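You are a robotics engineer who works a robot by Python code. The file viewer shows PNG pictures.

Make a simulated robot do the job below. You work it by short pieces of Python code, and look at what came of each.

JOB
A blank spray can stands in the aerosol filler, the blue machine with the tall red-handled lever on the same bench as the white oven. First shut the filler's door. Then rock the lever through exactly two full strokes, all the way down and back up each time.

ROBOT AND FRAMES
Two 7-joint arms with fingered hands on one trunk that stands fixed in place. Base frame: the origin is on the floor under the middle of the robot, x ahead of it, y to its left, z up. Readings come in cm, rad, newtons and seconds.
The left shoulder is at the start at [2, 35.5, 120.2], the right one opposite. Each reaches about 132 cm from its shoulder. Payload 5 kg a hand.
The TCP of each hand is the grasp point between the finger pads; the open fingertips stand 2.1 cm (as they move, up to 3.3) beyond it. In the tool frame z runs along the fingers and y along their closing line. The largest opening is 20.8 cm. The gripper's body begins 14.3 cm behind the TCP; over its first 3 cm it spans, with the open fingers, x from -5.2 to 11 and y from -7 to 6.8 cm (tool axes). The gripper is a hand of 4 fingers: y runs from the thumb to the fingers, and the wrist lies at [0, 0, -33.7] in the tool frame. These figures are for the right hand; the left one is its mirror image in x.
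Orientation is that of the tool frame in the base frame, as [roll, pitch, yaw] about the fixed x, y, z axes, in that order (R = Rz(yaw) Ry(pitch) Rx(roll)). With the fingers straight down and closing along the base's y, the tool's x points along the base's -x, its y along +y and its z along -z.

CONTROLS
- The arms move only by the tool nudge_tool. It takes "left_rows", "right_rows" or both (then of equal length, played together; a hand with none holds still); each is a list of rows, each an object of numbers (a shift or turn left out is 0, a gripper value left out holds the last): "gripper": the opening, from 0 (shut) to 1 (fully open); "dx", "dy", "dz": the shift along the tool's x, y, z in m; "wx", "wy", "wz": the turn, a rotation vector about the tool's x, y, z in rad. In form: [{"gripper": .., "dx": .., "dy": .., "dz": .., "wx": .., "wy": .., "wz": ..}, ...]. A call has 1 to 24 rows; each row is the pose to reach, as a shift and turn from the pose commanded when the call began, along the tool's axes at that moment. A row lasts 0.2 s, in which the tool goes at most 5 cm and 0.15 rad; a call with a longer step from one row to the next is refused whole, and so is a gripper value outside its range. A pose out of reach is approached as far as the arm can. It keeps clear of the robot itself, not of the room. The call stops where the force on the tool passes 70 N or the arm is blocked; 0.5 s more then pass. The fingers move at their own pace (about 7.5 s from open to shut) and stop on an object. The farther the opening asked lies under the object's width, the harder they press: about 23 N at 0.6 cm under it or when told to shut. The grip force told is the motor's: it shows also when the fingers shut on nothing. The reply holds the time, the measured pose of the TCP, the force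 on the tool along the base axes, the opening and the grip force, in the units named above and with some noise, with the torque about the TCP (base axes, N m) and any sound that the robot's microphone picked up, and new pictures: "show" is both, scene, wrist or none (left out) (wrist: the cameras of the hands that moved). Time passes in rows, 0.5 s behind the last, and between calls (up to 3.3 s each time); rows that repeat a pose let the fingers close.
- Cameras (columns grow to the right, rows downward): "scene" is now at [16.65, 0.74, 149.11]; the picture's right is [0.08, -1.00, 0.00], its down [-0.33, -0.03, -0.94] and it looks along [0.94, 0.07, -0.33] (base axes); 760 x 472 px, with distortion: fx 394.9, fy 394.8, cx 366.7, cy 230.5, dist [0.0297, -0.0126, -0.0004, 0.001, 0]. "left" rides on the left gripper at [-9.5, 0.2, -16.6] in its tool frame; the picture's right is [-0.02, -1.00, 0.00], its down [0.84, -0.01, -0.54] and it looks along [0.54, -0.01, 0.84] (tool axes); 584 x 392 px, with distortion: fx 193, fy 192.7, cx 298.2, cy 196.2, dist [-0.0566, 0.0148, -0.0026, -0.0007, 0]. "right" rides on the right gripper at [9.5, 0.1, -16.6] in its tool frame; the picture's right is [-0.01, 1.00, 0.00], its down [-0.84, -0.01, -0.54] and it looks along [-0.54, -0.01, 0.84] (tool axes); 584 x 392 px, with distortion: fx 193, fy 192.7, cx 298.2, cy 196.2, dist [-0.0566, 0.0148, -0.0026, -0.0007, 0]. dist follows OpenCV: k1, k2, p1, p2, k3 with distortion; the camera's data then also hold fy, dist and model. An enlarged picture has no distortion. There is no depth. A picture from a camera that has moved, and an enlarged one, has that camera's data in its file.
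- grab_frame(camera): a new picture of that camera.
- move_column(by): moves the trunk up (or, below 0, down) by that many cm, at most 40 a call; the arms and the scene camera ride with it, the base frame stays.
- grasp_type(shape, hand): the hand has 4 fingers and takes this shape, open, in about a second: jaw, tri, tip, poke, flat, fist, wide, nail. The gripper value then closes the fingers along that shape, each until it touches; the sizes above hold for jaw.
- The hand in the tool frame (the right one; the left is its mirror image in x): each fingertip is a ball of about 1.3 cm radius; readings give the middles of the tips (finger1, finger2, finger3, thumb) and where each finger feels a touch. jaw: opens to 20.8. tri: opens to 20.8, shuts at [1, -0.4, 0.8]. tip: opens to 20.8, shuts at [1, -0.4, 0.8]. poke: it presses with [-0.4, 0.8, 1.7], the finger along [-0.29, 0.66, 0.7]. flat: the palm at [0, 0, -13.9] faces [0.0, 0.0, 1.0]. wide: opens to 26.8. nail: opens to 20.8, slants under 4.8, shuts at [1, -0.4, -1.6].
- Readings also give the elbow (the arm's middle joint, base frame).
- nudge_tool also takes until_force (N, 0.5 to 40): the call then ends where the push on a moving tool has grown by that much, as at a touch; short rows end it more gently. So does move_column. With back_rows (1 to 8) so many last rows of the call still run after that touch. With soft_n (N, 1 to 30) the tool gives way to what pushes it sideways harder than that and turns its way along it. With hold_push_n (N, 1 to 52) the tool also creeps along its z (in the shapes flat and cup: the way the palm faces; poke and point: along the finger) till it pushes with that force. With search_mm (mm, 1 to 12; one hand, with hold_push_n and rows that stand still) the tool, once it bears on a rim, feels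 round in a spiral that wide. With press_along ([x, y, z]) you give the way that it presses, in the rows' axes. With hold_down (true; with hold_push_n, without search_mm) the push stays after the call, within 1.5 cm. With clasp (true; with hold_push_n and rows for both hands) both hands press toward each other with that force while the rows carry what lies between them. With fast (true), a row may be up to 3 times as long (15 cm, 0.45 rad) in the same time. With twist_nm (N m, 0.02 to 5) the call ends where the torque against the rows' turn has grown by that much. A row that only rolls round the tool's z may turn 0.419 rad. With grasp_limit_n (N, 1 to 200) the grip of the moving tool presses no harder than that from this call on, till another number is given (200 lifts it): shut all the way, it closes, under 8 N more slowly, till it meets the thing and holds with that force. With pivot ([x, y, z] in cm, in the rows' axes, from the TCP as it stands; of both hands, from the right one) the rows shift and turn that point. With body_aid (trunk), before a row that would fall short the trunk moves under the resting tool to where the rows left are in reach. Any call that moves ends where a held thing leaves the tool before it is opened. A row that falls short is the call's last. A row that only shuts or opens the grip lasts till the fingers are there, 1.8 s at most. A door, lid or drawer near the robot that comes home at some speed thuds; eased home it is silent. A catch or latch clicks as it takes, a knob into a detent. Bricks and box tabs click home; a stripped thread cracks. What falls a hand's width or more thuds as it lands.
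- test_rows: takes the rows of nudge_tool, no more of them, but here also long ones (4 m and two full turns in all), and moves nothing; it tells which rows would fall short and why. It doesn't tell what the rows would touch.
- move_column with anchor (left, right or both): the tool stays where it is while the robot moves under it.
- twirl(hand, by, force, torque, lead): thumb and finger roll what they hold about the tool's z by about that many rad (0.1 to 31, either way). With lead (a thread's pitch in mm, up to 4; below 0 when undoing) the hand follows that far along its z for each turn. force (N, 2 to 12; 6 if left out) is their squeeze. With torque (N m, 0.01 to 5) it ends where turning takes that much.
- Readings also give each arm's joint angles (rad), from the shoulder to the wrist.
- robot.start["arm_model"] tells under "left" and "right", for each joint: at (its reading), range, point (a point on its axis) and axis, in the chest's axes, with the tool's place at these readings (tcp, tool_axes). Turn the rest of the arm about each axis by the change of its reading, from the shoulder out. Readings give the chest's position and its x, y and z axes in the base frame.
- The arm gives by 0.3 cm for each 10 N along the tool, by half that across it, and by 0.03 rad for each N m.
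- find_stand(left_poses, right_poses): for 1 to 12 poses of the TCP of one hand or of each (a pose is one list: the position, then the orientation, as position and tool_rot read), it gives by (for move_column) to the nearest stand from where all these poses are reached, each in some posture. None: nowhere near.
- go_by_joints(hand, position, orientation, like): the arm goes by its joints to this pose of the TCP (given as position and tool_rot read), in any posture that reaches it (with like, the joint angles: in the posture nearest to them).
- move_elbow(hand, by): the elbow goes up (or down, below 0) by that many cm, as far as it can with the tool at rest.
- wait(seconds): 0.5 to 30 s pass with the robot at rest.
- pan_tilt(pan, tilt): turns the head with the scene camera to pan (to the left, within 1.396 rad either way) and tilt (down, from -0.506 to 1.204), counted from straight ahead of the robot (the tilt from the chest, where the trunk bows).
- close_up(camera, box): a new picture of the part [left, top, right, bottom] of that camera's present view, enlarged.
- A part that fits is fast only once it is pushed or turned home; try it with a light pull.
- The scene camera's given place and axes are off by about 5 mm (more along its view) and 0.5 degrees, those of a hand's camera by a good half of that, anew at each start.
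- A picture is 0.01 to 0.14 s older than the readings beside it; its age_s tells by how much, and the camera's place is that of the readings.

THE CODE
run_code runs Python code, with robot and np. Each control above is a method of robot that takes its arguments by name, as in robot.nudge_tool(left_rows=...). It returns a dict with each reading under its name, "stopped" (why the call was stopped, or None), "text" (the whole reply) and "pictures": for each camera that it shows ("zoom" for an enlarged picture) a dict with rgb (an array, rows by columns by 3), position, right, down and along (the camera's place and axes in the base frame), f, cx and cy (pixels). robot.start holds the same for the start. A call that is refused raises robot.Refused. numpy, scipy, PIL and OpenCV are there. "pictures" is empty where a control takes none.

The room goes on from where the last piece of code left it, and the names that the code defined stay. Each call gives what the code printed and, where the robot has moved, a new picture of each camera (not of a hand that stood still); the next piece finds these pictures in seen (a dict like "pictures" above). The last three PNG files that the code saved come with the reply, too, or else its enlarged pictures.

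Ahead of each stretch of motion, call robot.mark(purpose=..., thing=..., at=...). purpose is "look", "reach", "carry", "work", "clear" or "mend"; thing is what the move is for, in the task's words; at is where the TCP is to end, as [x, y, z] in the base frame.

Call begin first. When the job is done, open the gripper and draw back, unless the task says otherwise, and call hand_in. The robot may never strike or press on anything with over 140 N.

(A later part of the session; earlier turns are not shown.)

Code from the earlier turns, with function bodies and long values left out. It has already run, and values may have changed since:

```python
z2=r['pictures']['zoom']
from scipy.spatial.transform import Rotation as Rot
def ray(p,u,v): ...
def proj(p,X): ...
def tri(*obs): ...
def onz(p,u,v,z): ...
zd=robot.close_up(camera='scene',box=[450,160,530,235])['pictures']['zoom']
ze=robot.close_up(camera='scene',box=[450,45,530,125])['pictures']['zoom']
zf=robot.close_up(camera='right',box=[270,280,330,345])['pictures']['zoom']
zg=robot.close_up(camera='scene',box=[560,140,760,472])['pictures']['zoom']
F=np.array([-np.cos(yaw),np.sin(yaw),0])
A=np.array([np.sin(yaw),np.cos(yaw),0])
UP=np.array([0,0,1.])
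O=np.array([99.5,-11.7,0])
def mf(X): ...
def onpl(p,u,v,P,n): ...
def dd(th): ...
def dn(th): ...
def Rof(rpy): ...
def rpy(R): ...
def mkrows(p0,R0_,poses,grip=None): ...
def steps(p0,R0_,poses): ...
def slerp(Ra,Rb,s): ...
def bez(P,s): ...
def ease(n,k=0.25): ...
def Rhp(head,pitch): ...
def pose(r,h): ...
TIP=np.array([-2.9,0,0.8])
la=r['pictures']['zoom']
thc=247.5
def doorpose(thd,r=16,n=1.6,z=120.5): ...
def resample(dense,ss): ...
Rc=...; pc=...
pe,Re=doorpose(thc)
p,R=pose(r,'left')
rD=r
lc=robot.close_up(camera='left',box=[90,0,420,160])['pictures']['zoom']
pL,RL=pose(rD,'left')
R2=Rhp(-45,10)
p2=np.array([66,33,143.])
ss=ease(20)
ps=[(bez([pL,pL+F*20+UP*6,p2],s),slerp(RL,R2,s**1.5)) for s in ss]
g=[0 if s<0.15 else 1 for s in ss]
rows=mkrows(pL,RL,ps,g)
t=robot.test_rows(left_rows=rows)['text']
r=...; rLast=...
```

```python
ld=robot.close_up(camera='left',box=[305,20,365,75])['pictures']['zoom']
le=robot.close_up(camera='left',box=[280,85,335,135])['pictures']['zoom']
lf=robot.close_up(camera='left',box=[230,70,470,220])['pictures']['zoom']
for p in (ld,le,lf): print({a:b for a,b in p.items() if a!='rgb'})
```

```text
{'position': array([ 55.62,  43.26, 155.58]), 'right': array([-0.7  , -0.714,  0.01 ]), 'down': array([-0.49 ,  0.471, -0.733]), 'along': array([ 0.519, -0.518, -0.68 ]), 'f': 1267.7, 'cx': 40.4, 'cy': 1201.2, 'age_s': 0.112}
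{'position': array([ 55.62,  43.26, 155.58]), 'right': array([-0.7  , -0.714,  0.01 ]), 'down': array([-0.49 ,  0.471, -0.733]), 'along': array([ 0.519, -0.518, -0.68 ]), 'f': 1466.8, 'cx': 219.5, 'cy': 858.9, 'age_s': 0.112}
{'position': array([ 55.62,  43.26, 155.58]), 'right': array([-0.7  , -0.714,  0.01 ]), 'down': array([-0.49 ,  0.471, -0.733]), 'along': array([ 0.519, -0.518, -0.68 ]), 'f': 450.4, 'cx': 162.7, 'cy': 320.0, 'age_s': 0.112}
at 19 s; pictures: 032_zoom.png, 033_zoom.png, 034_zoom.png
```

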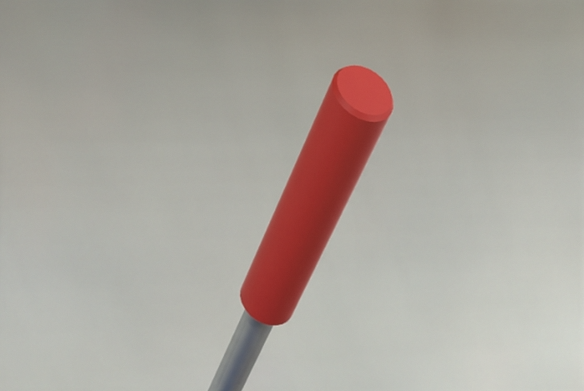

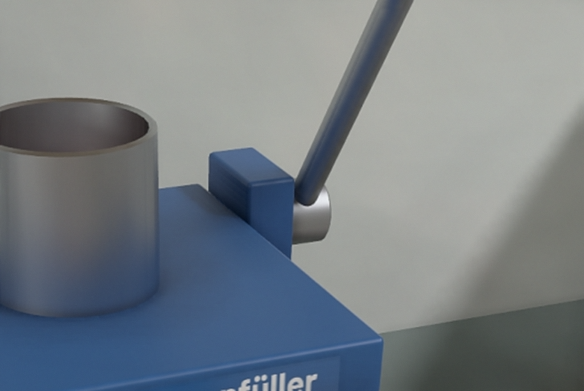

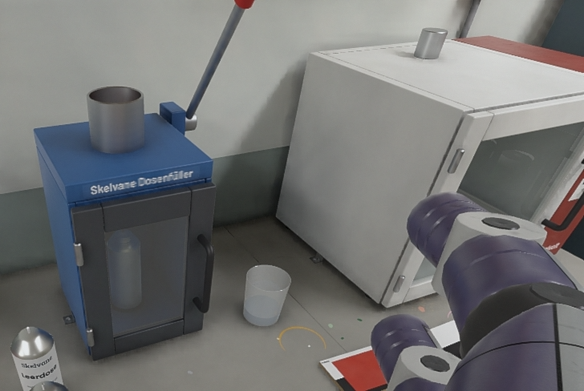

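```python
pts={'red top':((ld,363,93),(ze,384,87)),
'red bot':((ld,266,303),(ze,392,354),(zf,280,312)),
'red bot2':((ld,266,303),(ze,392,354)),
'hub':((le,302,216),(zd,408,203),(zf,209,88)),
'hub2':((le,302,216),(zd,408,203)),
'box FR top':((le,382,337),(zd,165,288)),
'box FR top c':((lc,533,151),(zd,165,288)),
'box FL top c':((lc,13,143),(z2,65,364)),
'box FL top f':((lf,66,187),(z2,65,364)),
'block top FR':((le,293,179),(zd,362,139)),
'block top FL':((le,250,184),(zd,287,133)),
'block top BL':((le,209,153),(zd,321,105)),
'oven top':((lf,467,114),(zg,702,115)),
'cup top':((lf,268,280),(zg,406,277)),
}
T={}
for k,o in pts.items(): X,e=tri(*o); T[k]=X; print(k,X,e,mf(X))
d=T['red top']-T['hub2']; print(np.linalg.norm(d),np.degrees(np.arctan2(d@F,d[2])),d@A)
d=T['box FL top c']-T['box FR top c']; print(np.degrees(np.arctan2(d[0],d[1])))
print('dia',93/ze['f']*((T['red top']+T['red bot'])/2-ze['position'])@ze['along'])
```

```text
red top [ 96.27 -15.59 154.09] [0.43, 0.43] [  1.5   -4.83 154.09]
red bot [101.61 -17.53 146.23] [0.49, 0.45, 0.26] [ -4.18  -4.58 146.23]
red bot2 [101.81 -17.81 146.14] [0.44, 0.44] [ -4.47  -4.76 146.14]
hub [116.23 -23.41 125.08] [0.67, 0.5, 0.57] [-19.94  -4.42 125.08]
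hub2 [116.39 -23.77 124.77] [0.5, 0.5] [-20.22  -4.69 124.77]
box FR top [100.03 -11.96 125.76] [0.3, 0.3] [ -0.59  -0.04 125.76]
box FR top c [ 99.6  -11.79 125.83] [0.39, 0.39] [ -0.13  -0.04 125.83]
box FL top c [106.82  10.09 126.5 ] [0.03, 0.03] [  1.58  22.93 126.5 ]
box FL top f [108.53  10.4  125.7 ] [0.36, 0.36] [  0.11  23.87 125.7 ]
block top FR [115.09 -21.43 127.66] [0.46, 0.46] [-18.13  -3.02 127.66]
block top FL [115.83 -18.67 127.75] [0.4, 0.4] [-17.75  -0.19 127.75]
block top BL [121.6  -21.08 127.66] [0.48, 0.48] [-24.01  -0.21 127.66]
oven top [ 75.39 -45.77 131.14] [0.27, 0.27] [  9.24 -40.7  131.14]
cup top [ 92.79 -24.47  99.07] [0.44, 0.44] [  1.31 -14.37  99.07]
36.488206313821465 36.52921895736576 -0.1422560832432828
18.261945347970787
dia 2.9996743339994056
at 19 s; pictures: none, as the robot has not moved
```

```python
HUB=O-20.0*F-4.6*A+124.9*UP; PH0=36.4
def U(ph): ph=np.radians(ph); return np.sin(ph)*F+np.cos(ph)*UP
def Tn(ph): ph=np.radians(ph); return np.cos(ph)*F-np.sin(ph)*UP
def leverpose(ph,beta=30,alpha=0,sg=1,r=31,depth=1.5,hub=None):
    hub=HUB if hub is None else hub
    b,al=np.radians(beta),np.radians(alpha); u=U(ph); w=np.cos(al)*A+np.sin(al)*Tn(ph)
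    z=np.cos(b)*w-np.sin(b)*u; x=sg*(np.cos(b)*u+np.sin(b)*w); R=np.c_[x,np.cross(z,x),z]
    return hub+r*u+depth*z,R
AM=robot.start['arm_model']; CH=np.array([0.07,0.03,120.12])
def fk(h,q):
    m=AM[h]; R=np.eye(3); t=np.zeros(3); P=[];X=[]
    for i in range(7):
        p=np.array(m['point'][i]); a=np.array(m['axis'][i]); P.append(R@p+t+CH); X.append(R@a)
        Ri=Rot.from_rotvec(a*(q[i]-m['at'][i])).as_matrix(); t=R@(p-Ri@p)+t; R=R@Ri
    tcp=R@np.array(m['tcp'])+t+CH; Rt=R@np.array(m['tool_axes']).T
    J=np.array([np.r_[np.cross(x,tcp-p)/100,x] for p,x in zip(P,X)]).T
    return tcp,Rt,J,P
def track(h,q,poses):
    q=np.array(q,float); rg=np.array(AM[h]['range']); out=[]
    for p,R in poses:
        for it in range(40):
            t,Rt,J,P=fk(h,q); e=np.r_[(p-t)/100,Rot.from_matrix(R@Rt.T).as_rotvec()]
            if np.linalg.norm(e)<1e-4: break
            q=np.clip(q+0.6*J.T@np.linalg.solve(J@J.T+1e-4*np.eye(6),e),rg[:,0],rg[:,1])
        out.append((q.copy(),np.linalg.norm(e),P[3],P[5]))
    return out
pR,RR=pose(rLast,'right'); qR=rLast['right_joint angles']
for sg in (1,-1):
  for beta,alpha in ((25,0),(25,15),(35,10)):
    pg,Rg=leverpose(PH0,beta,alpha,sg); pp=pg-10*Rg[:,2]
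    app=[(bez([pR,pp-12*Rg[:,2],pp],s),slerp(RR,Rg,s)) for s in ease(24)]
    arc=[leverpose(ph,beta,alpha,sg) for ph in np.arange(PH0,130,5)]
    o=track('right',qR,app+arc); print('sg',sg,beta,alpha,'maxerr',max(x[1] for x in o))
    for i in (23,24,28,32,36,40,42): print('  ',i,o[i][0].round(2),o[i][2].round(0),o[i][3].round(0),mf(o[i][3]))
    print(robot.test_rows(right_rows=mkrows(pR,RR,app[2::3]+arc[::2]))['text'])
```

```text
sg 1 25 0 maxerr 0.008095958051222315
   23 [ 2.57  0.5  -2.54  1.17  0.25  0.77  3.  ] [ 29. -58. 157.] [ 75. -48. 164.] [  8.98 -42.86 164.2 ]
   24 [ 2.44  0.38 -2.49  1.05  0.28  0.72  2.99] [ 35. -52. 155.] [ 81. -40. 161.] [  6.48 -33.8  160.8 ]
   28 [ 2.48  0.59 -2.37  1.57  0.17  0.21  2.63] [ 31. -62. 153.] [ 71. -36. 150.] [ 17.16 -33.79 149.58]
   32 [ 2.25  0.76 -2.15  1.86 -0.1  -0.18  2.35] [ 34. -69. 143.] [ 65. -34. 135.] [ 23.36 -33.79 135.39]
   36 [ 1.87  0.84 -1.95  1.93 -0.59 -0.39  2.21] [ 37. -71. 129.] [ 64. -34. 120.] [ 24.33 -33.79 119.92]
   40 [ 1.53  0.82 -1.81  1.77 -1.27 -0.49  2.33] [ 39. -70. 118.] [ 68. -35. 105.] [ 19.96 -33.79 105.06]
   42 [ 1.46  0.77 -1.84  1.62 -1.58 -0.6   2.46] [ 41. -68. 115.] [ 72. -37.  98.] [ 15.9  -33.79  98.42]
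every row is in reach
right fingertips at the last pose, as now bent (base frame): [[86.8, -7.8, 115.0], [89.8, -11.6, 118.1], [102.5, -16.9, 99.4], [99.5, -13.2, 96.2]]
sg 1 25 15 maxerr 2.8299330088176
   23 [-1.15 -0.4  -2.57  0.03 -2.86 -2.01  3.  ] [-41. -14. 104.] [-81.   4.  85.] [172.33 -54.76  84.8 ]
   24 [-1.15 -0.4  -2.57  0.03 -2.86 -2.01  3.  ] [-41. -14. 104.] [-81.   4.  85.] [172.33 -54.76  84.8 ]
   28 [-1.15 -0.4  -2.57  0.03 -2.86 -2.01  3.  ] [-41. -14. 104.] [-81.   4.  85.] [172.33 -54.76  84.8 ]
   32 [-1.15 -0.4  -2.57  0.03 -2.86 -2.01  3.  ] [-41. -14. 104.] [-81.   4.  85.] [172.33 -54.76  84.8 ]
   36 [-1.15 -0.4  -2.57  0.03 -2.86 -2.01  3.  ] [-41. -14. 104.] [-81.   4.  85.] [172.33 -54.76  84.8 ]
   40 [-1.15 -0.4  -2.57  0.03 -2.86 -2.01  3.  ] [-41. -14. 104.] [-81.   4.  85.] [172.33 -54.76  84.8 ]
   42 [-1.15 -0.4  -2.57  0.03 -2.86 -2.01  3.  ] [-41. -14. 104.] [-81.   4.  85.] [172.33 -54.76  84.8 ]
right hand would fall short: row 3, 4, 5, 6, 7 (row 3: joint 3, 6 at its end (1 is at the shoulder); short by 2.3 cm and 0.052 rad; another posture of the arm reaches the last pose; with body_aid the robot looks for a place from which the rows are in reach)
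right fingertips at the last pose, as now bent (base frame): [[88.6, -5.4, 113.9], [91.2, -9.1, 117.6], [101.3, -19.7, 99.6], [98.6, -16.2, 95.8]]
sg 1 35 10 maxerr 0.12851706992665213
   23 [ 2.54  0.32 -2.57  0.85  0.15  1.08  3.  ] [ 33. -50. 159.] [ 77. -43. 174.] [  9.03 -37.6  173.79]
   24 [ 2.43  0.23 -2.57  0.79  0.19  1.01  3.  ] [ 37. -45. 156.] [ 82. -37. 168.] [  6.55 -29.71 168.12]
   28 [ 2.63  0.39 -2.57  1.48  0.01  0.37  2.9 ] [ 28. -53. 160.] [ 71. -33. 156.] [ 18.68 -30.58 156.09]
   32 [ 2.61  0.46 -2.57  1.86 -0.14 -0.2   2.7 ] [ 28. -56. 159.] [ 63. -29. 141.] [ 27.13 -30.46 141.11]
   36 [ 2.39  0.49 -2.57  2.01 -0.36 -0.7   2.46] [ 36. -58. 152.] [ 60. -29. 124.] [ 29.68 -30.58 123.93]
   40 [ 2.08  0.48 -2.57  1.9  -0.68 -1.03  2.27] [ 44. -57. 140.] [ 63. -30. 107.] [ 26.35 -30.58 107.  ]
   42 [ 1.93  0.46 -2.57  1.76 -0.84 -1.13  2.22] [ 47. -56. 134.] [ 67. -31.  99.] [ 22.53 -30.58  99.23]
right hand would fall short: row 4, 5, 6, 8, 9 (row 4: joint 3, 6 at its end (1 is at the shoulder); short by 0.9 cm and 0.017 rad; another posture of the arm reaches the last pose; with body_aid the robot looks for a place from which the rows are in reach)
right fingertips at the last pose, as now bent (base frame): [[88.5, -6.1, 114.7], [90.5, -10.5, 118.0], [101.5, -19.4, 99.6], [99.5, -15.2, 96.2]]
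sg -1 25 0 maxerr 0.00019419994993399514
   23 [ 2.09  0.7  -1.52  1.17 -0.89  0.92  0.48] [ 38. -66. 141.] [ 75. -48. 164.] [  8.97 -42.86 164.22]
   24 [ 2.03  0.56 -1.53  1.05 -0.9   0.86  0.45] [ 43. -59. 140.] [ 81. -40. 161.] [  6.47 -33.8  160.82]
   28 [ 2.07  0.75 -1.71  1.57 -1.25  0.44  0.59] [ 37. -68. 139.] [ 71. -36. 150.] [ 17.15 -33.79 149.6 ]
   32 [ 1.9   0.85 -1.69  1.86 -2.31  0.29  1.21] [ 37. -71. 132.] [ 65. -34. 135.] [ 23.36 -33.79 135.4 ]
   36 [ 1.32  0.86 -1.25  1.93 -2.86  0.32  1.05] [ 37. -72. 112.] [ 64. -34. 120.] [ 24.34 -33.79 119.94]
   40 [ 0.87  0.72 -0.91  1.77 -2.86  0.06  0.39] [ 34. -67.  96.] [ 68. -35. 105.] [ 19.96 -33.79 105.07]
   42 [ 0.83  0.68 -0.92  1.62 -2.86 -0.15  0.17] [ 34. -65.  94.] [ 72. -37.  98.] [ 15.91 -33.79  98.44]
every row is in reach
right fingertips at the last pose, as now bent (base frame): [[102.5, -16.9, 99.4], [99.5, -13.1, 96.3], [86.8, -7.8, 115.0], [89.6, -11.7, 118.2]]
sg -1 25 15 maxerr 0.00140323588544682
   23 [ 2.1   0.43 -1.48  0.59 -0.76  1.38  0.11] [ 43. -54. 145.] [ 83. -50. 170.] [  1.   -41.55 170.09]
   24 [ 2.04  0.34 -1.49  0.58 -0.77  1.28  0.11] [ 46. -49. 143.] [ 87. -42. 165.] [  0.38 -32.8  165.3 ]
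   28 [ 2.04  0.66 -1.59  1.35 -1.02  0.8   0.22] [ 40. -64. 139.] [ 75. -37. 156.] [ 12.97 -32.8  155.89]
   32 [ 2.08  0.79 -1.81  1.74 -1.51  0.42  0.44] [ 36. -69. 138.] [ 67. -34. 143.] [ 21.58 -32.8  142.75]
   36 [ 1.78  0.86 -1.68  1.93 -2.51  0.4   0.9 ] [ 38. -72. 127.] [ 64. -32. 127.] [ 25.18 -32.79 127.45]
   40 [ 1.11  0.8  -1.14  1.88 -2.86  0.37  0.46] [ 37. -70. 105.] [ 65. -33. 112.] [ 23.32 -32.8  111.84]
   42 [ 0.88  0.71 -0.94  1.77 -2.86  0.22  0.11] [ 35. -66.  96.] [ 68. -34. 105.] [ 20.4  -32.8  104.52]
every row is in reach
right fingertips at the last pose, as now bent (base frame): [[101.3, -19.7, 99.6], [98.6, -16.1, 95.9], [88.6, -5.4, 113.9], [91.1, -9.1, 117.7]]
sg -1 35 10 maxerr 0.042858565511418166
   23 [ 2.19  0.5  -1.58  0.85 -0.9   1.23  0.36] [ 40. -57. 147.] [ 77. -44. 173.] [  7.92 -38.65 172.91]
   24 [ 2.11  0.4  -1.59  0.79 -0.91  1.15  0.34] [ 44. -52. 145.] [ 83. -38. 167.] [  5.66 -30.59 167.45]
   28 [ 2.18  0.66 -1.76  1.48 -1.26  0.69  0.59] [ 37. -64. 144.] [ 71. -33. 156.] [ 18.66 -30.58 156.11]
   32 [ 2.16  0.76 -1.91  1.86 -2.16  0.48  1.18] [ 35. -68. 141.] [ 63. -30. 141.] [ 27.01 -30.58 141.  ]
   36 [ 1.58  0.83 -1.51  2.01 -2.86  0.65  1.17] [ 39. -71. 121.] [ 60. -29. 124.] [ 29.69 -30.58 123.95]
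   40 [ 0.65  0.5  -0.6   1.9  -2.86  0.46  0.03] [ 32. -58.  86.] [ 63. -30. 107.] [ 26.35 -30.58 107.02]
   42 [ 0.6   0.47 -0.59  1.76 -2.86  0.19 -0.18] [ 31. -57.  84.] [ 67. -31.  99.] [ 22.54 -30.58  99.24]
every row is in reach
right fingertips at the last pose, as now bent (base frame): [[101.5, -19.4, 99.6], [99.5, -15.1, 96.3], [88.5, -6.1, 114.7], [90.4, -10.5, 118.0]]
at 19 s; pictures: scene
```

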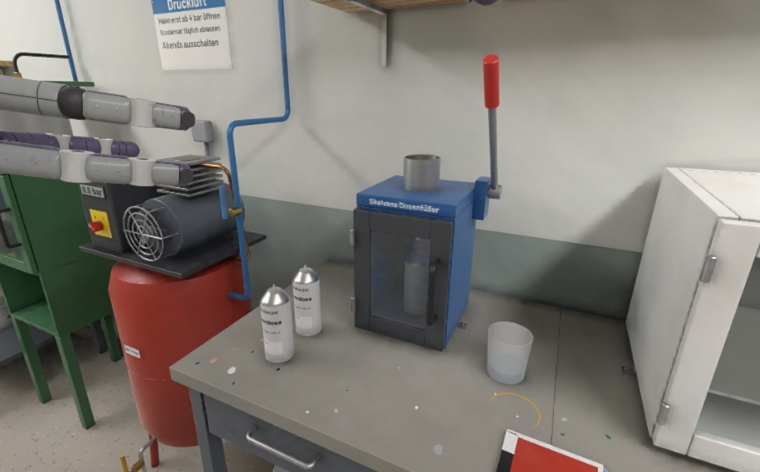

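```python
BETA,ALPHA,DEPTH,RG=26,-3,0.7,31.2
pg,Rg=leverpose(PH0,BETA,ALPHA,1,RG,DEPTH); pp=pg-7*Rg[:,2]
app=[(bez([pR,pp-12*Rg[:,2]-UP*3,pp],s),slerp(RR,Rg,s)) for s in ease(24)]
rows=mkrows(pR,RR,app,0.33); print(steps(pR,RR,app))
t=robot.test_rows(right_rows=rows)['text']; print(t)
full=app[2::3]+[leverpose(ph,BETA,ALPHA,1,RG,DEPTH) for ph in (PH0,50,65,80,95,110,120,110,95,80,65,50,40,32)]
t2=robot.test_rows(right_rows=mkrows(pR,RR,full))['text']; print(t2)
if t.startswith('every row') and t2.startswith('every row'):
    robot.mark(purpose='reach',thing='red-handled lever',at=pg.tolist())
    r=robot.nudge_tool(right_rows=rows); print(r['text']); rLast=r; print(pp,rpy(Rg))
```

```text
(np.float64(3.9626778025416374), np.float64(0.098671165094056))
every row is in reach
right fingertips at the last pose, as now bent (base frame): [[103.1, -22.7, 160.9], [104.9, -26.2, 156.6], [88.1, -17.9, 142.9], [86.2, -14.5, 147.1]]
every row is in reach
right fingertips at the last pose, as now bent (base frame): [[109.8, -18.7, 159.3], [111.3, -22.1, 154.8], [93.6, -13.4, 142.5], [92.0, -10.1, 147.0]]
time_s: 24.3
left_position: [65.87, 32.83, 143.47]
left_tool_rot: [3.12, 1.395, 2.336]
left_contact_force: [0.7, 0.2, 0.0]
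left_torque: [-0.01, -0.02, 0.0]
left_opening: 20.77
left_gripper_force: 0.1
left_shape: jaw
left_fingertips: [[-2.83, 11.59, 0.79], [2.92, 11.6, 0.85], [2.94, -11.76, 0.93], [-2.88, -11.73, 0.78]]
left_joint angles: [2.546, 1.386, -1.957, 2.133, -1.143, 0.564, -1.536]
left_elbow: [10.32, 84.92, 129.97]
right_position: [94.99, -21.09, 152.14]
right_tool_rot: [2.067, -0.824, 2.053]
right_contact_force: [-0.7, -0.5, -0.2]
right_torque: [-0.01, 0.01, -0.02]
right_opening: 6.81
right_gripper_force: 0.1
right_shape: jaw
right_fingertips: [[2.89, 4.72, 0.81], [-2.89, 4.69, 0.8], [-2.9, -4.77, 0.77], [2.83, -4.68, 0.85]]
right_joint angles: [2.59, 0.478, -2.56, 1.223, 0.279, 0.661, 3.005]
right_elbow: [28.82, -57.11, 157.83]
right joints allow a turn about the tool's z of: [0.0, -6.283]
trunk travel left (down, up): [-57.9, 4.2]
chest position: [0.04, -0.01, 120.17]
chest axes: [[1.0, 0.0, -0.0005], [0.0, 1.0, 0.0002], [0.0005, -0.0002, 1.0]]
head pan, tilt: [0.077, 0.337]
[ 95.213 -21.024 152.06 ] [ 2.072 -0.829  2.044]
at 24 s; pictures: scene, right
```

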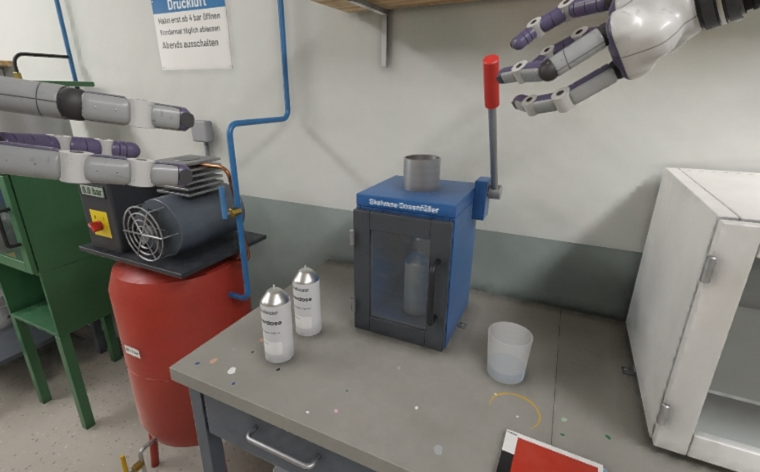

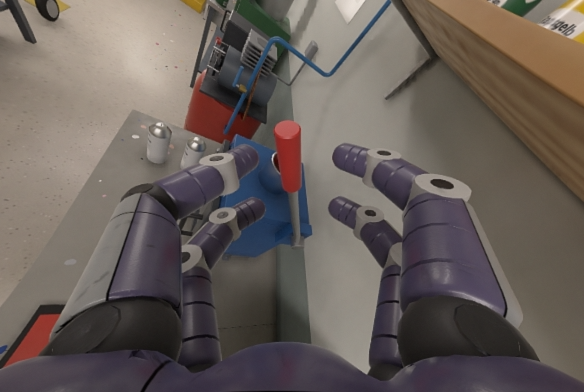

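```python
ra=robot.close_up(camera='right',box=[250,110,330,200])['pictures']['zoom']
rb=robot.close_up(camera='right',box=[265,200,330,265])['pictures']['zoom']
rc=robot.close_up(camera='right',box=[190,120,330,270])['pictures']['zoom']
for k in ('red top','red bot'): print(k,proj(ra,T[k]))
print(proj(rb,HUB))
```

```text
red top [333.172 104.979]
red bot [330.654 325.325]
[304.977 251.063]
at 24 s; pictures: 046_zoom.png, 047_zoom.png, 048_zoom.png
```

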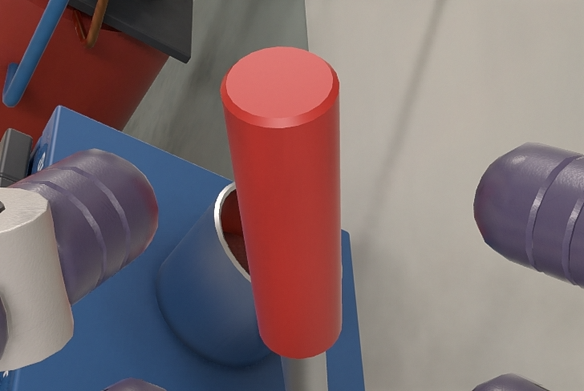

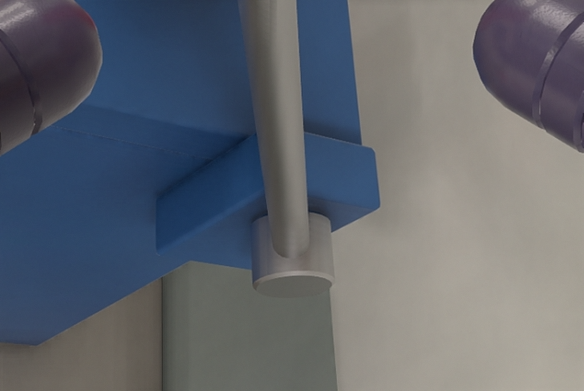

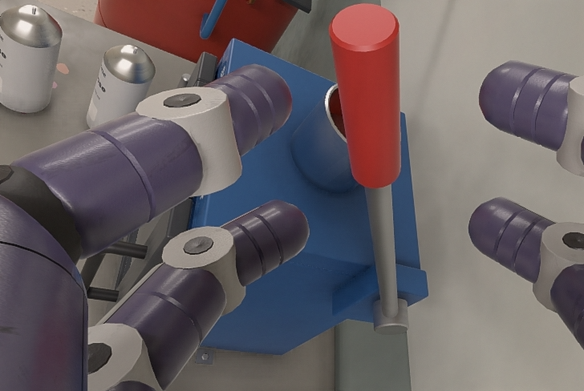

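```python
def triw(*obs):
    X,_=tri(*obs); A_=np.zeros((3,3));b=np.zeros(3);rs=[]
    for p,u,v in obs:
        o,d=ray(p,u,v); w=1/(0.25**2+(0.006*np.linalg.norm(X-o))**2); M=np.eye(3)-np.outer(d,d);A_+=w*M;b+=w*M@o;rs.append((o,M))
    X=np.linalg.solve(A_,b); return X,[round(float(np.linalg.norm(M@(X-o))),2) for o,M in rs]
pts={'red top':((ra,280,85),(ze,384,87),(ld,363,93)),'red top b':((ra,280,85),(ze,384,87)),
'red bot':((ra,299,327),(ze,392,354),(zf,280,312),(ld,266,303)),'red bot b':((ra,299,327),(ze,392,354),(zf,280,312)),
'hub':((rb,292,256),(zd,408,203),(zf,209,88),(le,302,216)),'hub b':((rb,292,256),(zd,408,203),(zf,209,88)),
'FL':((ra,59,105),(z2,65,364),(la,149,159)),'BL':((ra,349,232),(z2,158,320))}
pn,Rn=pose(rLast,'right')
for k,o in pts.items(): X,e=triw(*o); T[k]=X; print(k,X,e,mf(X),Rn.T@(X-pn))
for s_ in ('',' b'):
    d=T['red top'+s_]-T['hub'+s_]; print(np.linalg.norm(d),np.degrees(np.arctan2(d@F,d[2])),d@A)
for tp in rLast['right_fingertips']: print(proj(rc,pn+Rn@np.array(tp)))
print('dia',119/ra['f']*(T['red top']-ra['position'])@ra['along'])
```

```text
red top [ 95.232 -14.933 153.854] [0.15, 0.76, 0.56] [  2.71  -4.62 153.85] [ 4.887 -0.962  4.012]
red top b [ 94.56  -15.405 154.257] [0.05, 0.19] [  3.15  -5.31 154.26] [ 5.111 -1.041  3.128]
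red bot [100.724 -17.306 146.117] [0.33, 0.58, 0.58, 0.67] [ -3.28  -4.71 146.12] [-3.949 -0.791  8.201]
red bot b [ 99.918 -17.563 146.647] [0.18, 0.1, 0.47] [ -2.63  -5.26 146.65] [-3.461 -0.965  7.348]
hub [115.711 -23.43  125.026] [0.36, 0.5, 0.86, 0.6] [-19.47  -4.63 125.03] [-27.834  -0.434  19.877]
hub b [114.794 -23.489 125.855] [0.26, 0.21, 0.73] [-18.64  -5.04 125.86] [-26.972  -0.58   19.   ]
FL [107.956  10.465 125.842] [0.36, 0.43, 0.15] [  0.67  23.71 125.84] [ -4.393 -17.436  39.143]
BL [128.908   1.026 126.55 ] [0.02, 0.04] [-22.3   23.01 126.55] [-16.154   1.409  45.072]
36.36829008574319 37.56318258904393 0.013189079363822787
35.79738708443966 37.492443416752195 -0.2738861154299577
[519.559  99.105]
[502.429 225.853]
[284.781 229.173]
[267.203 103.948]
dia 2.852832867420233
at 24 s; pictures: none, as the robot has not moved
```

```python
HUB=O-19.3*F-4.7*A+125.3*UP
from scipy.optimize import brentq
PH0=brentq(lambda ph:(Rn.T@(HUB+RG*U(ph)-pn))[1]+0.7,30,45); print(PH0)
pg,Rg2=leverpose(PH0,BETA,ALPHA,1,RG,DEPTH)
ps=[(bez([pp,pg-3.5*Rg2[:,2],pg],s),slerp(Rg,Rg2,s)) for s in ease(7,0.35)]+[(pg,Rg2)]*4
g=[0.33]*5+[0.25,0.22]+[0]*4
r=robot.nudge_tool(right_rows=mkrows(pp,Rg,ps,g)); rLast=r
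def show(r):
    print('\n'.join(l for l in r['text'].split('\n') if not l.startswith(('left','chest axes','head','trunk'))))
    p,R=pose(r,'right'); c=p-DEPTH*R[:,2]-HUB; ph=np.degrees(np.arctan2(c@F,c[2])); f=np.array(r['right_contact_force'])
    print('>> phi %.1f r %.2f a %.2f | Ft %.1f Fr %.1f Fa %.1f'%(ph,np.hypot(c@F,c[2]),c@A,f@Tn(ph),f@U(ph),f@A)); return ph
show(r); pc,Rc=pg,Rg2
```

```text
37.28290162065454
time_s: 29.2
right_position: [98.61, -15.34, 149.83]
right_tool_rot: [2.053, -0.814, 2.061]
right_contact_force: [-1.8, 2.9, 0.4]
right_mean force: [-1.13, 2.22, 0.0]
right_torque: [-0.06, -0.16, 0.02]
right_opening: 0.65
right_gripper_force: 22.7
right_shape: jaw
right_fingertips: [[3.0, 0.94, 0.76], [-2.91, 2.28, 0.72], [-2.93, -2.28, 0.84], [2.96, -0.96, 0.8]]
right_touch: [-, [-3.01, 1.23, 0.75], [-2.89, -1.31, 0.81], -]
right_joint angles: [2.513, 0.408, -2.517, 1.18, 0.295, 0.597, 2.991]
right_elbow: [32.44, -53.71, 156.87]
right joints allow a turn about the tool's z of: [0.0, -6.283]
chest position: [0.06, 0.03, 120.17]
>> phi 37.4 r 31.17 a 0.37 | Ft 2.0 Fr 2.0 Fa 2.0
at 29 s; pictures: scene, right
```

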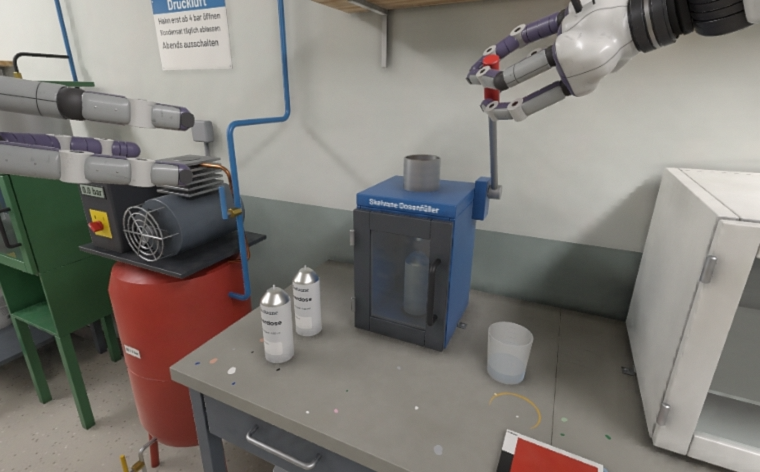

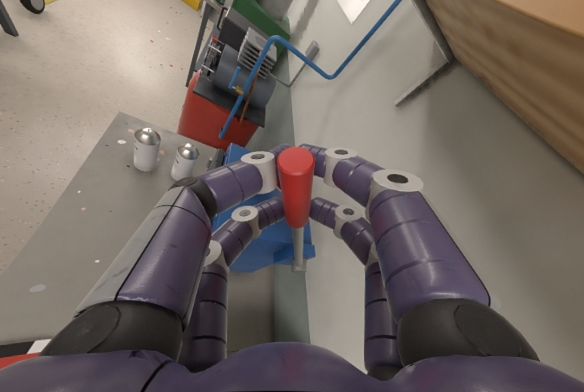

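```python
top0=robot.close_up(camera='scene',box=[420,20,580,230])['pictures']['zoom']
topL=robot.close_up(camera='left',box=[270,10,400,130])['pictures']['zoom']
def LP(ph): return leverpose(ph,BETA,ALPHA,1,RG,DEPTH)
ps=[LP(ph) for ph in np.linspace(PH0,70,17)[1:]]
robot.mark(purpose='work',thing='lever, first stroke down',at=LP(100)[0].tolist())
r=robot.nudge_tool(right_rows=mkrows(pc,Rc,ps),until_force=25); rLast=r; show(r)
if r['stopped'] is None: pc,Rc=ps[-1]; phc=70
```

```text
time_s: 36.7
right_position: [89.01, -11.69, 136.41]
right_tool_rot: [1.675, -0.336, 2.27]
right_contact_force: [2.9, 1.9, 5.5]
right_torque: [0.06, -0.01, -0.01]
right_opening: 0.55
right_gripper_force: 22.7
right_shape: jaw
right_fingertips: [[2.93, 0.99, 0.67], [-2.83, 2.32, 0.81], [-2.86, -2.17, 0.67], [2.9, -0.89, 0.72]]
right_touch: [-, [-2.9, 1.47, 0.7], [-2.94, -1.12, 0.81], -]
right_joint angles: [2.353, 0.744, -2.21, 1.848, -0.002, -0.161, 2.449]
right_elbow: [31.55, -67.74, 146.59]
right joints allow a turn about the tool's z of: [3.142, -6.283]
chest position: [0.04, 0.03, 120.17]
>> phi 69.1 r 31.36 a 0.07 | Ft -5.8 Fr 0.1 Fa 2.9
at 37 s; pictures: scene, right, 051_zoom.png, 052_zoom.png
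```

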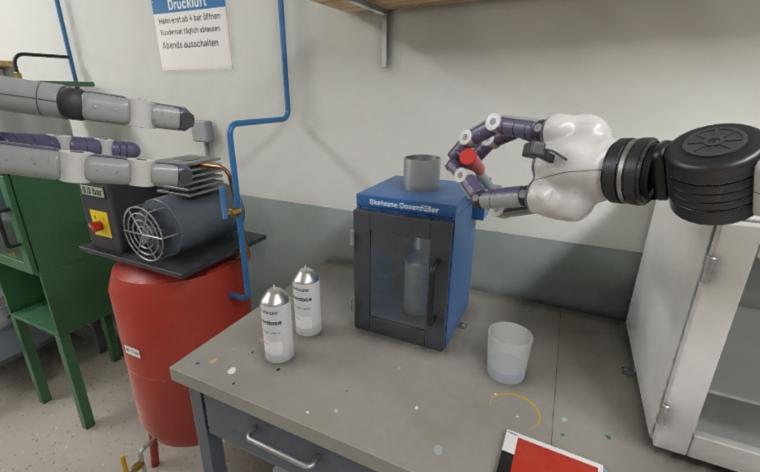

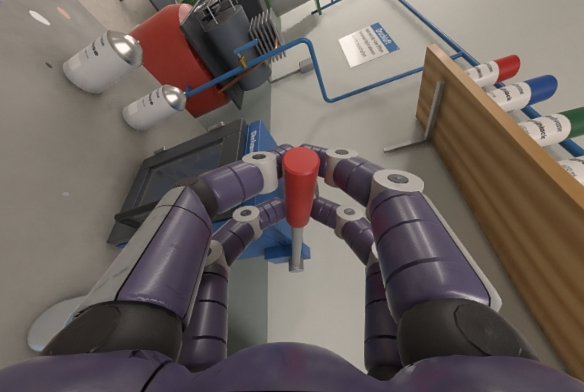

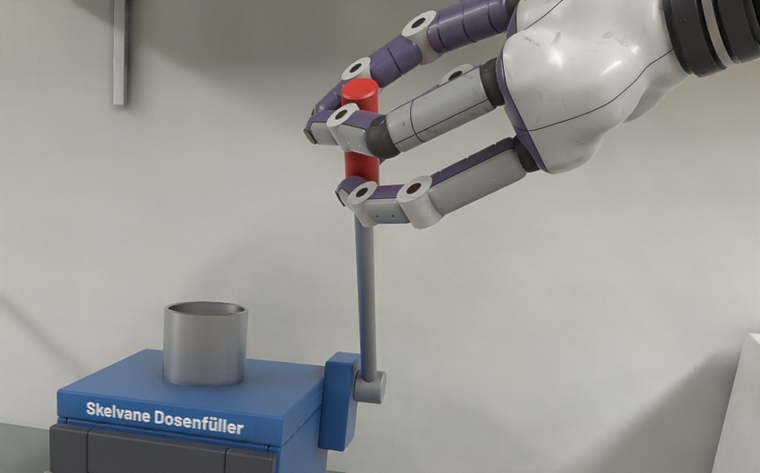

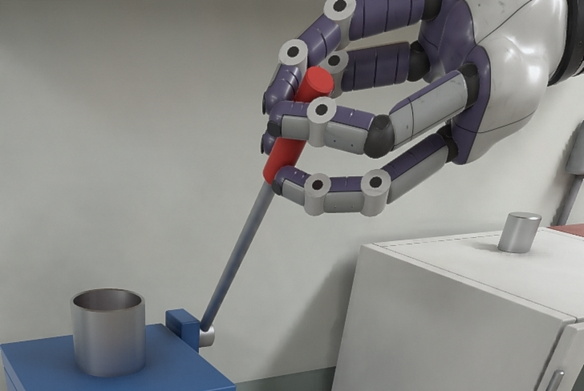

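```python
ps=[LP(ph) for ph in np.linspace(70,116,24)[1:]]
r=robot.nudge_tool(right_rows=mkrows(pc,Rc,ps),until_force=20); rLast=r; ph=show(r)
if r['stopped'] is None: pc,Rc=ps[-1]; phc=116
b1=robot.close_up(camera='scene',box=[340,160,560,330])['pictures']['zoom']
b1L=robot.close_up(camera='left',box=[250,80,460,220])['pictures']['zoom']
```

```text
time_s: 38.7
right_position: [88.25, -11.36, 134.26]
right_tool_rot: [1.631, -0.255, 2.281]
right_contact_force: [2.9, 1.4, 5.7]
right_torque: [0.11, 0.13, -0.03]
right_opening: 0.76
right_gripper_force: 23.1
right_shape: jaw
right_fingertips: [[2.9, 1.07, 0.7], [-2.83, 2.32, 0.81], [-2.95, -2.09, 0.69], [2.9, -0.89, 0.72]]
right_touch: [-, [-2.87, 1.48, 0.66], [-3.02, -1.16, 0.82], -]
right_joint angles: [2.267, 0.78, -2.147, 1.901, -0.091, -0.246, 2.381]
right_elbow: [32.81, -69.02, 143.14]
right joints allow a turn about the tool's z of: [3.142, -6.283]
chest position: [0.04, 0.03, 120.17]
stopped in row 3 (right hand): the held thing left the tool; the commanded pose is now the measured one
>> phi 73.4 r 31.45 a 0.08 | Ft -6.1 Fr -0.4 Fa 2.4
at 39 s; pictures: scene, right, 056_zoom.png, 057_zoom.png
```

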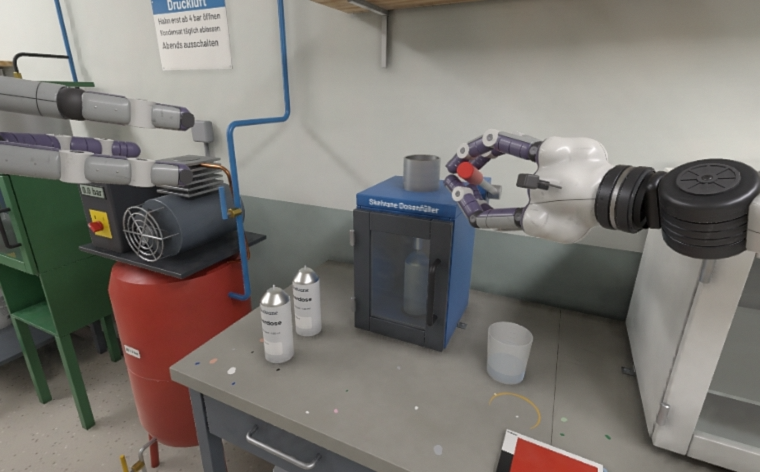

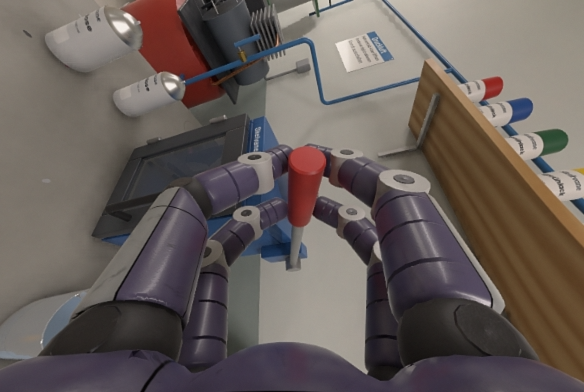

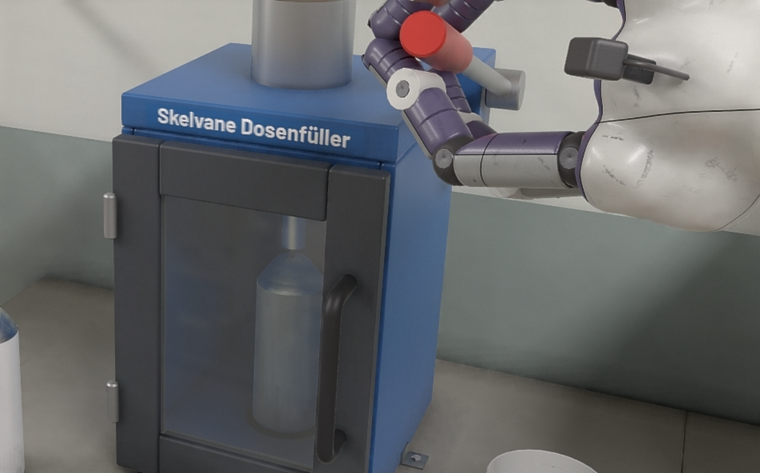

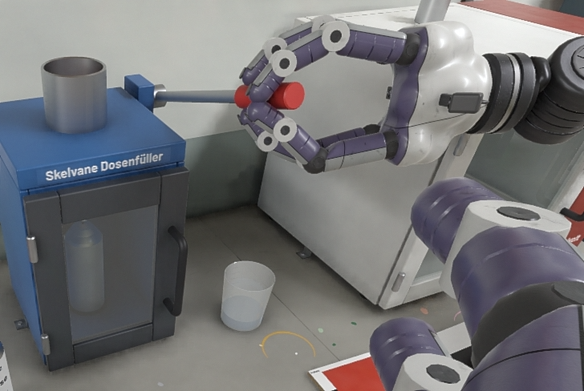

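```python
p,R=pose(rLast,'right'); pl,Rl=LP(73.4)
print(Rl.T@(p-pl), np.degrees(Rot.from_matrix(R@Rl.T).as_rotvec()@np.c_[A,U(73.4),Tn(73.4)]))
rd=robot.close_up(camera='right',box=[230,135,380,280])['pictures']['zoom']
print(proj(rd,HUB),proj(rd,HUB+36.3*U(73.4)))
X,e=triw((b1,423,33),(b1L,293,96)); print(mf(X),e,np.degrees(np.arctan2((X-HUB)@F,(X-HUB)[2])),np.linalg.norm(X-HUB))
```

```text
[ 0.258  0.029 -0.035] [-1.99  -0.43  -0.082]
[264.582 342.057] [280.591  57.17 ]
[ 14.36  -4.86 136.07] [0.28, 0.25] 72.25650100047659 35.33846245957818
at 40 s; pictures: 059_zoom.png
```

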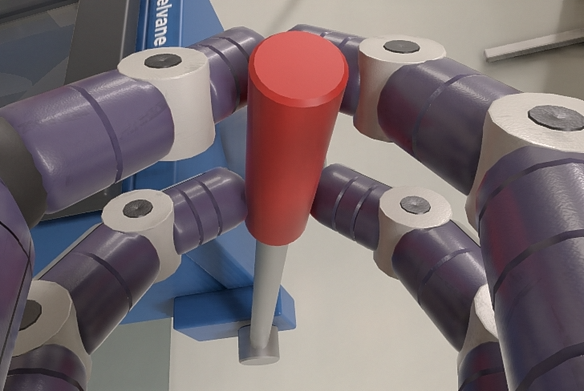

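```python
pc,Rc=pose(rLast,'right')
ps=[LP(ph) for ph in np.linspace(76,118,22)]
r=robot.nudge_tool(right_rows=mkrows(pc,Rc,ps),until_force=20); rLast=r; ph=show(r)
if r['stopped'] is None: pc,Rc=ps[-1]; phc=118
b1=robot.close_up(camera='scene',box=[340,160,560,330])['pictures']['zoom']
b1L=robot.close_up(camera='left',box=[250,80,460,220])['pictures']['zoom']
```

```text
time_s: 44.3
right_position: [87.05, -11.01, 126.15]
right_tool_rot: [1.504, 0.005, 2.282]
right_contact_force: [-2.7, 3.5, 8.5]
right_torque: [0.04, 0.11, -0.1]
right_opening: 0.72
right_gripper_force: 22.9
right_shape: jaw
right_fingertips: [[2.9, 1.39, 0.83], [-2.93, 2.74, 0.78], [-2.93, -1.88, 0.56], [2.89, -0.51, 0.5]]
right_touch: [-, [-2.89, 1.76, 0.68], [-3.0, -0.88, 0.73], -]
right_joint angles: [1.981, 0.845, -2.009, 1.986, -0.466, -0.449, 2.26]
right_elbow: [36.05, -71.18, 133.26]
right joints allow a turn about the tool's z of: [3.491, -5.934]
chest position: [-0.12, 0.03, 120.35]
heard: thud
stopped in row 10 (right hand): the held thing left the tool; the commanded pose is now the measured one
>> phi 88.5 r 31.39 a -0.05 | Ft -8.4 Fr 4.1 Fa 2.2
at 45 s; pictures: scene, right, 061_zoom.png, 062_zoom.png
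```

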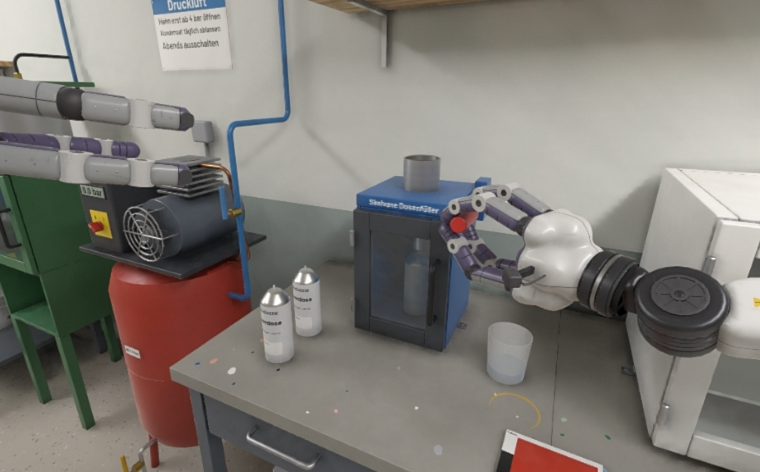

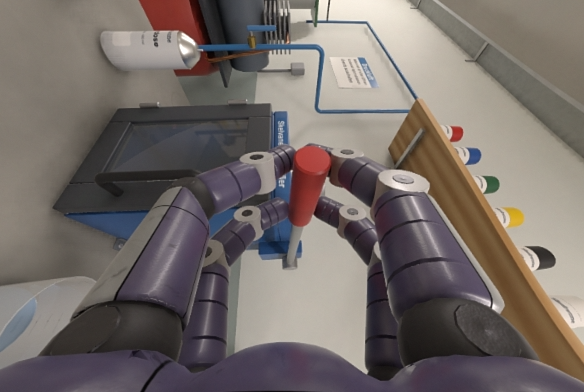

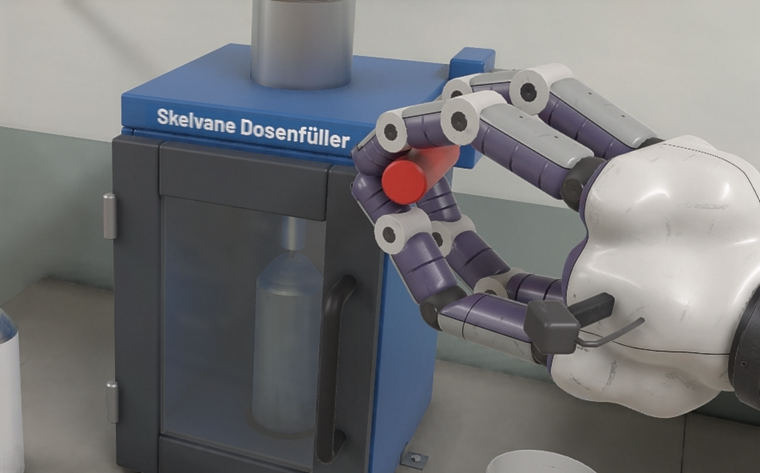

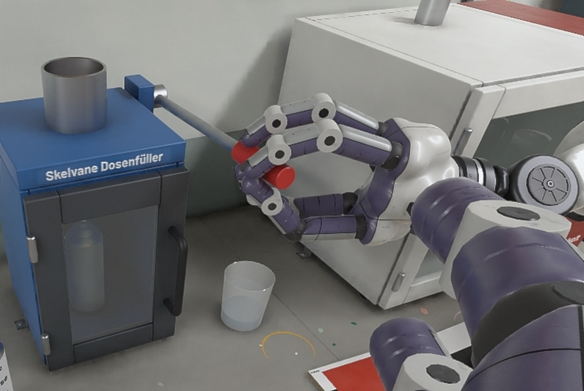

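```python
X,e=triw((b1,404,183),(b1L,286,178)); print(mf(X),e,np.degrees(np.arctan2((X-HUB)@F,(X-HUB)[2])),np.linalg.norm(X-HUB))
X,e=triw((top0,359,89),(topL,319,80)); print(mf(X),e,np.degrees(np.arctan2((X-HUB)@F,(X-HUB)[2])),np.linalg.norm(X-HUB))
t_,R_,J_,P_=fk('right',rLast['right_joint angles']); print([mf(x) for x in P_[3:]])
p,R=pose(rLast,'right'); pl,Rl=LP(88.5)
print(Rl.T@(p-pl), np.degrees(Rot.from_matrix(R@Rl.T).as_rotvec()@np.c_[A,U(88.5),Tn(88.5)]))
r_=robot.close_up(camera='left',box=[300,60,584,280]); print(r_['text'])
c1=robot.close_up(camera='scene',box=[420,195,500,255])['pictures']['zoom']
c1L=robot.close_up(camera='left',box=[300,100,375,160])['pictures']['zoom']
```

```text
[ 16.25  -4.89 127.12] [0.18, 0.17] 87.07597943842597 35.59467259790957
[  1.64  -4.81 154.09] [0.4, 0.33] 36.0312106568972 35.597834610113836
[array([ 35.8 , -79.43, 133.16]), array([ 30.42, -65.11, 130.63]), array([ 26.74, -34.09, 123.73]), array([ 24.27, -29.19, 124.1 ])]
[ 0.142  0.006 -0.13 ] [-3.436 -0.312  0.788]
1.69 times; it has an f, cx and cy of its own
at 48 s; pictures: 064_zoom.png, 065_zoom.png, 066_zoom.png
```

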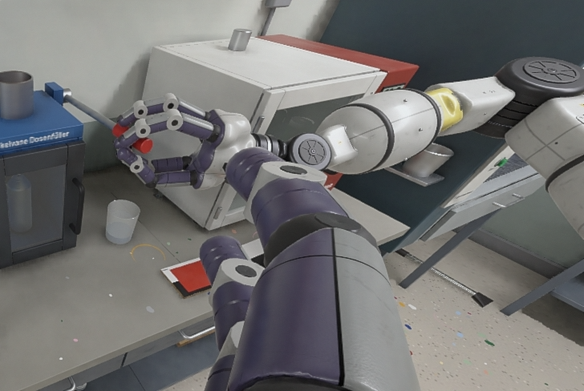

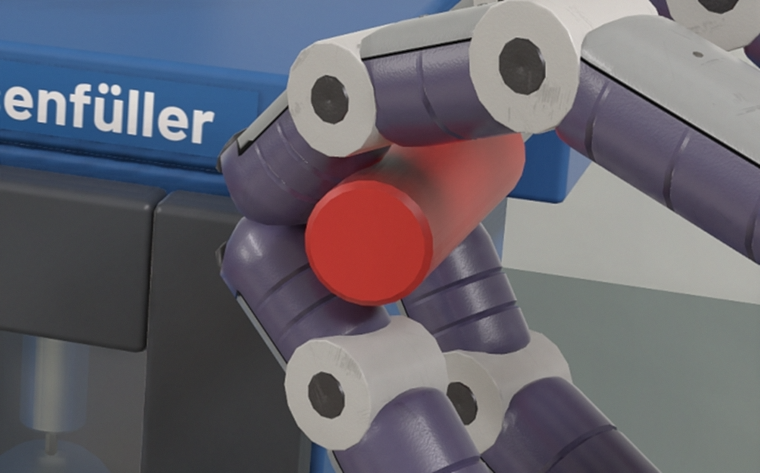

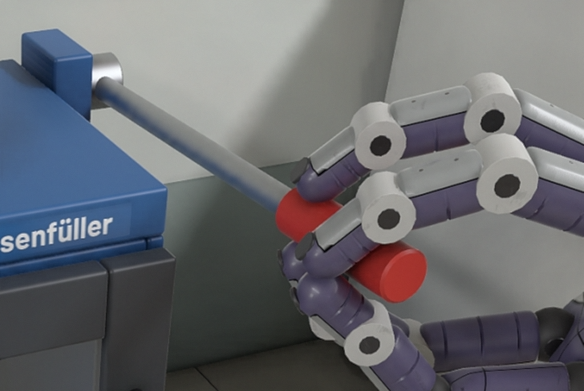

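```python
pc,Rc=pose(rLast,'right')
ps=[(pc+(LP(88.5+d)[0]-LP(88.5)[0]),Rc) for d in np.arange(0.4,5.0,0.4)]
r=robot.nudge_tool(right_rows=mkrows(pc,Rc,ps),until_force=12); rLast=r; ph=show(r)
c2=robot.close_up(camera='scene',box=[420,195,500,255])['pictures']['zoom']
c2L=robot.close_up(camera='left',box=[300,100,375,160])['pictures']['zoom']
```

```text
time_s: 51.5
right_position: [87.13, -11.11, 125.96]
right_tool_rot: [1.5, 0.016, 2.278]
right_contact_force: [-1.1, 3.2, 8.9]
right_torque: [-0.12, -0.09, -0.01]
right_opening: 1.13
right_gripper_force: 3.6
right_shape: jaw
right_fingertips: [[2.89, 1.67, 0.85], [-2.88, 3.0, 0.91], [-2.84, -2.1, 0.7], [2.87, -1.1, 0.63]]
right_touch: [[2.61, 2.0, -0.77], [-2.9, 2.03, 0.84], -, -]
right_joint angles: [1.976, 0.843, -2.011, 1.984, -0.476, -0.456, 2.253]
right_elbow: [35.95, -71.37, 132.98]
right joints allow a turn about the tool's z of: [3.491, -5.934]
chest position: [-0.08, -0.05, 120.18]
stopped in row 7 (right hand): the force on the tool changed by as much as was asked; the commanded pose now lies on the row's line, as far along as the tool got
>> phi 88.9 r 31.28 a -0.11 | Ft -8.9 Fr 2.4 Fa 2.5
at 52 s; pictures: scene, 068_zoom.png, 069_zoom.png
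```

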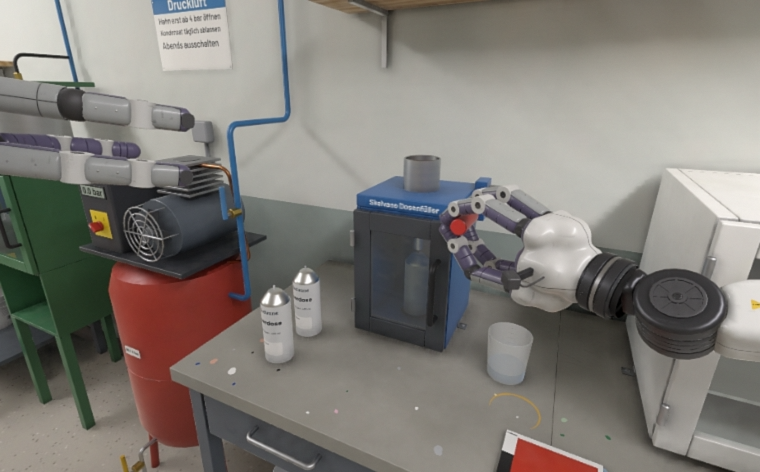

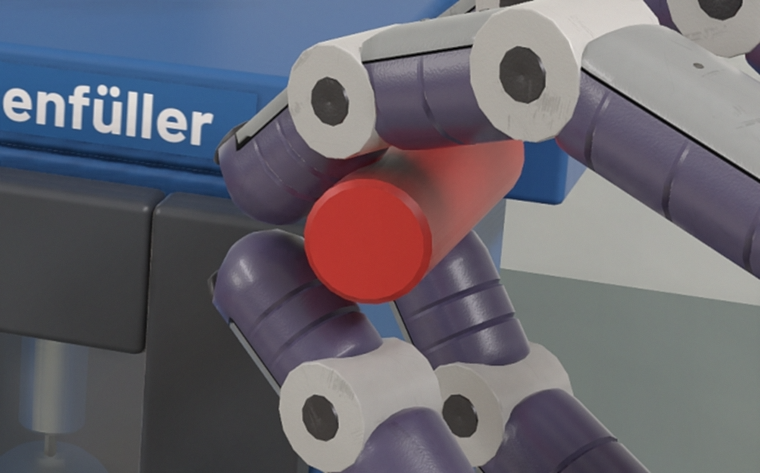

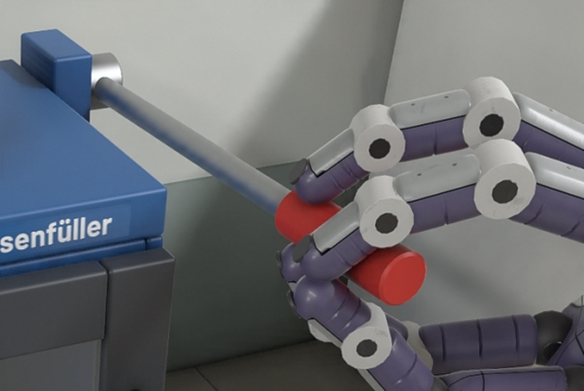

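```python
pc,Rc=pose(rLast,'right')
ps=[(pc+Tn(89)*d,Rc) for d in (0.3,0.6,0.9,1.1,1.2,1.2,1.2)]
r=robot.nudge_tool(right_rows=mkrows(pc,Rc,ps,0),until_force=26); rLast=r; ph=show(r)
c3=robot.close_up(camera='scene',box=[420,195,500,255])['pictures']['zoom']
c3L=robot.close_up(camera='left',box=[300,100,375,160])['pictures']['zoom']
```

```text
time_s: 56.2
right_position: [87.11, -11.01, 125.15]
right_tool_rot: [1.502, 0.017, 2.278]
right_contact_force: [0.0, 2.0, 15.9]
right_mean force: [0.52, 2.8, 19.17]
right_torque: [-0.08, -0.16, -0.17]
right_opening: 1.34
right_gripper_force: 18.5
right_shape: jaw
right_fingertips: [[2.95, 1.94, 0.99], [-2.83, 3.39, 1.02], [-2.97, -2.01, 0.69], [2.93, -1.12, 0.62]]
right_touch: [[2.72, 2.41, -0.78], [-2.9, 2.49, 1.02], -, -]
right_joint angles: [1.96, 0.846, -2.004, 1.986, -0.483, -0.459, 2.248]
right_elbow: [36.12, -71.76, 132.68]
right joints allow a turn about the tool's z of: [3.491, -5.76]
chest position: [-0.12, -0.05, 120.19]
>> phi 90.4 r 31.33 a -0.03 | Ft -15.9 Fr 0.7 Fa 1.8
at 57 s; pictures: scene, right, 072_zoom.png, 073_zoom.png
```

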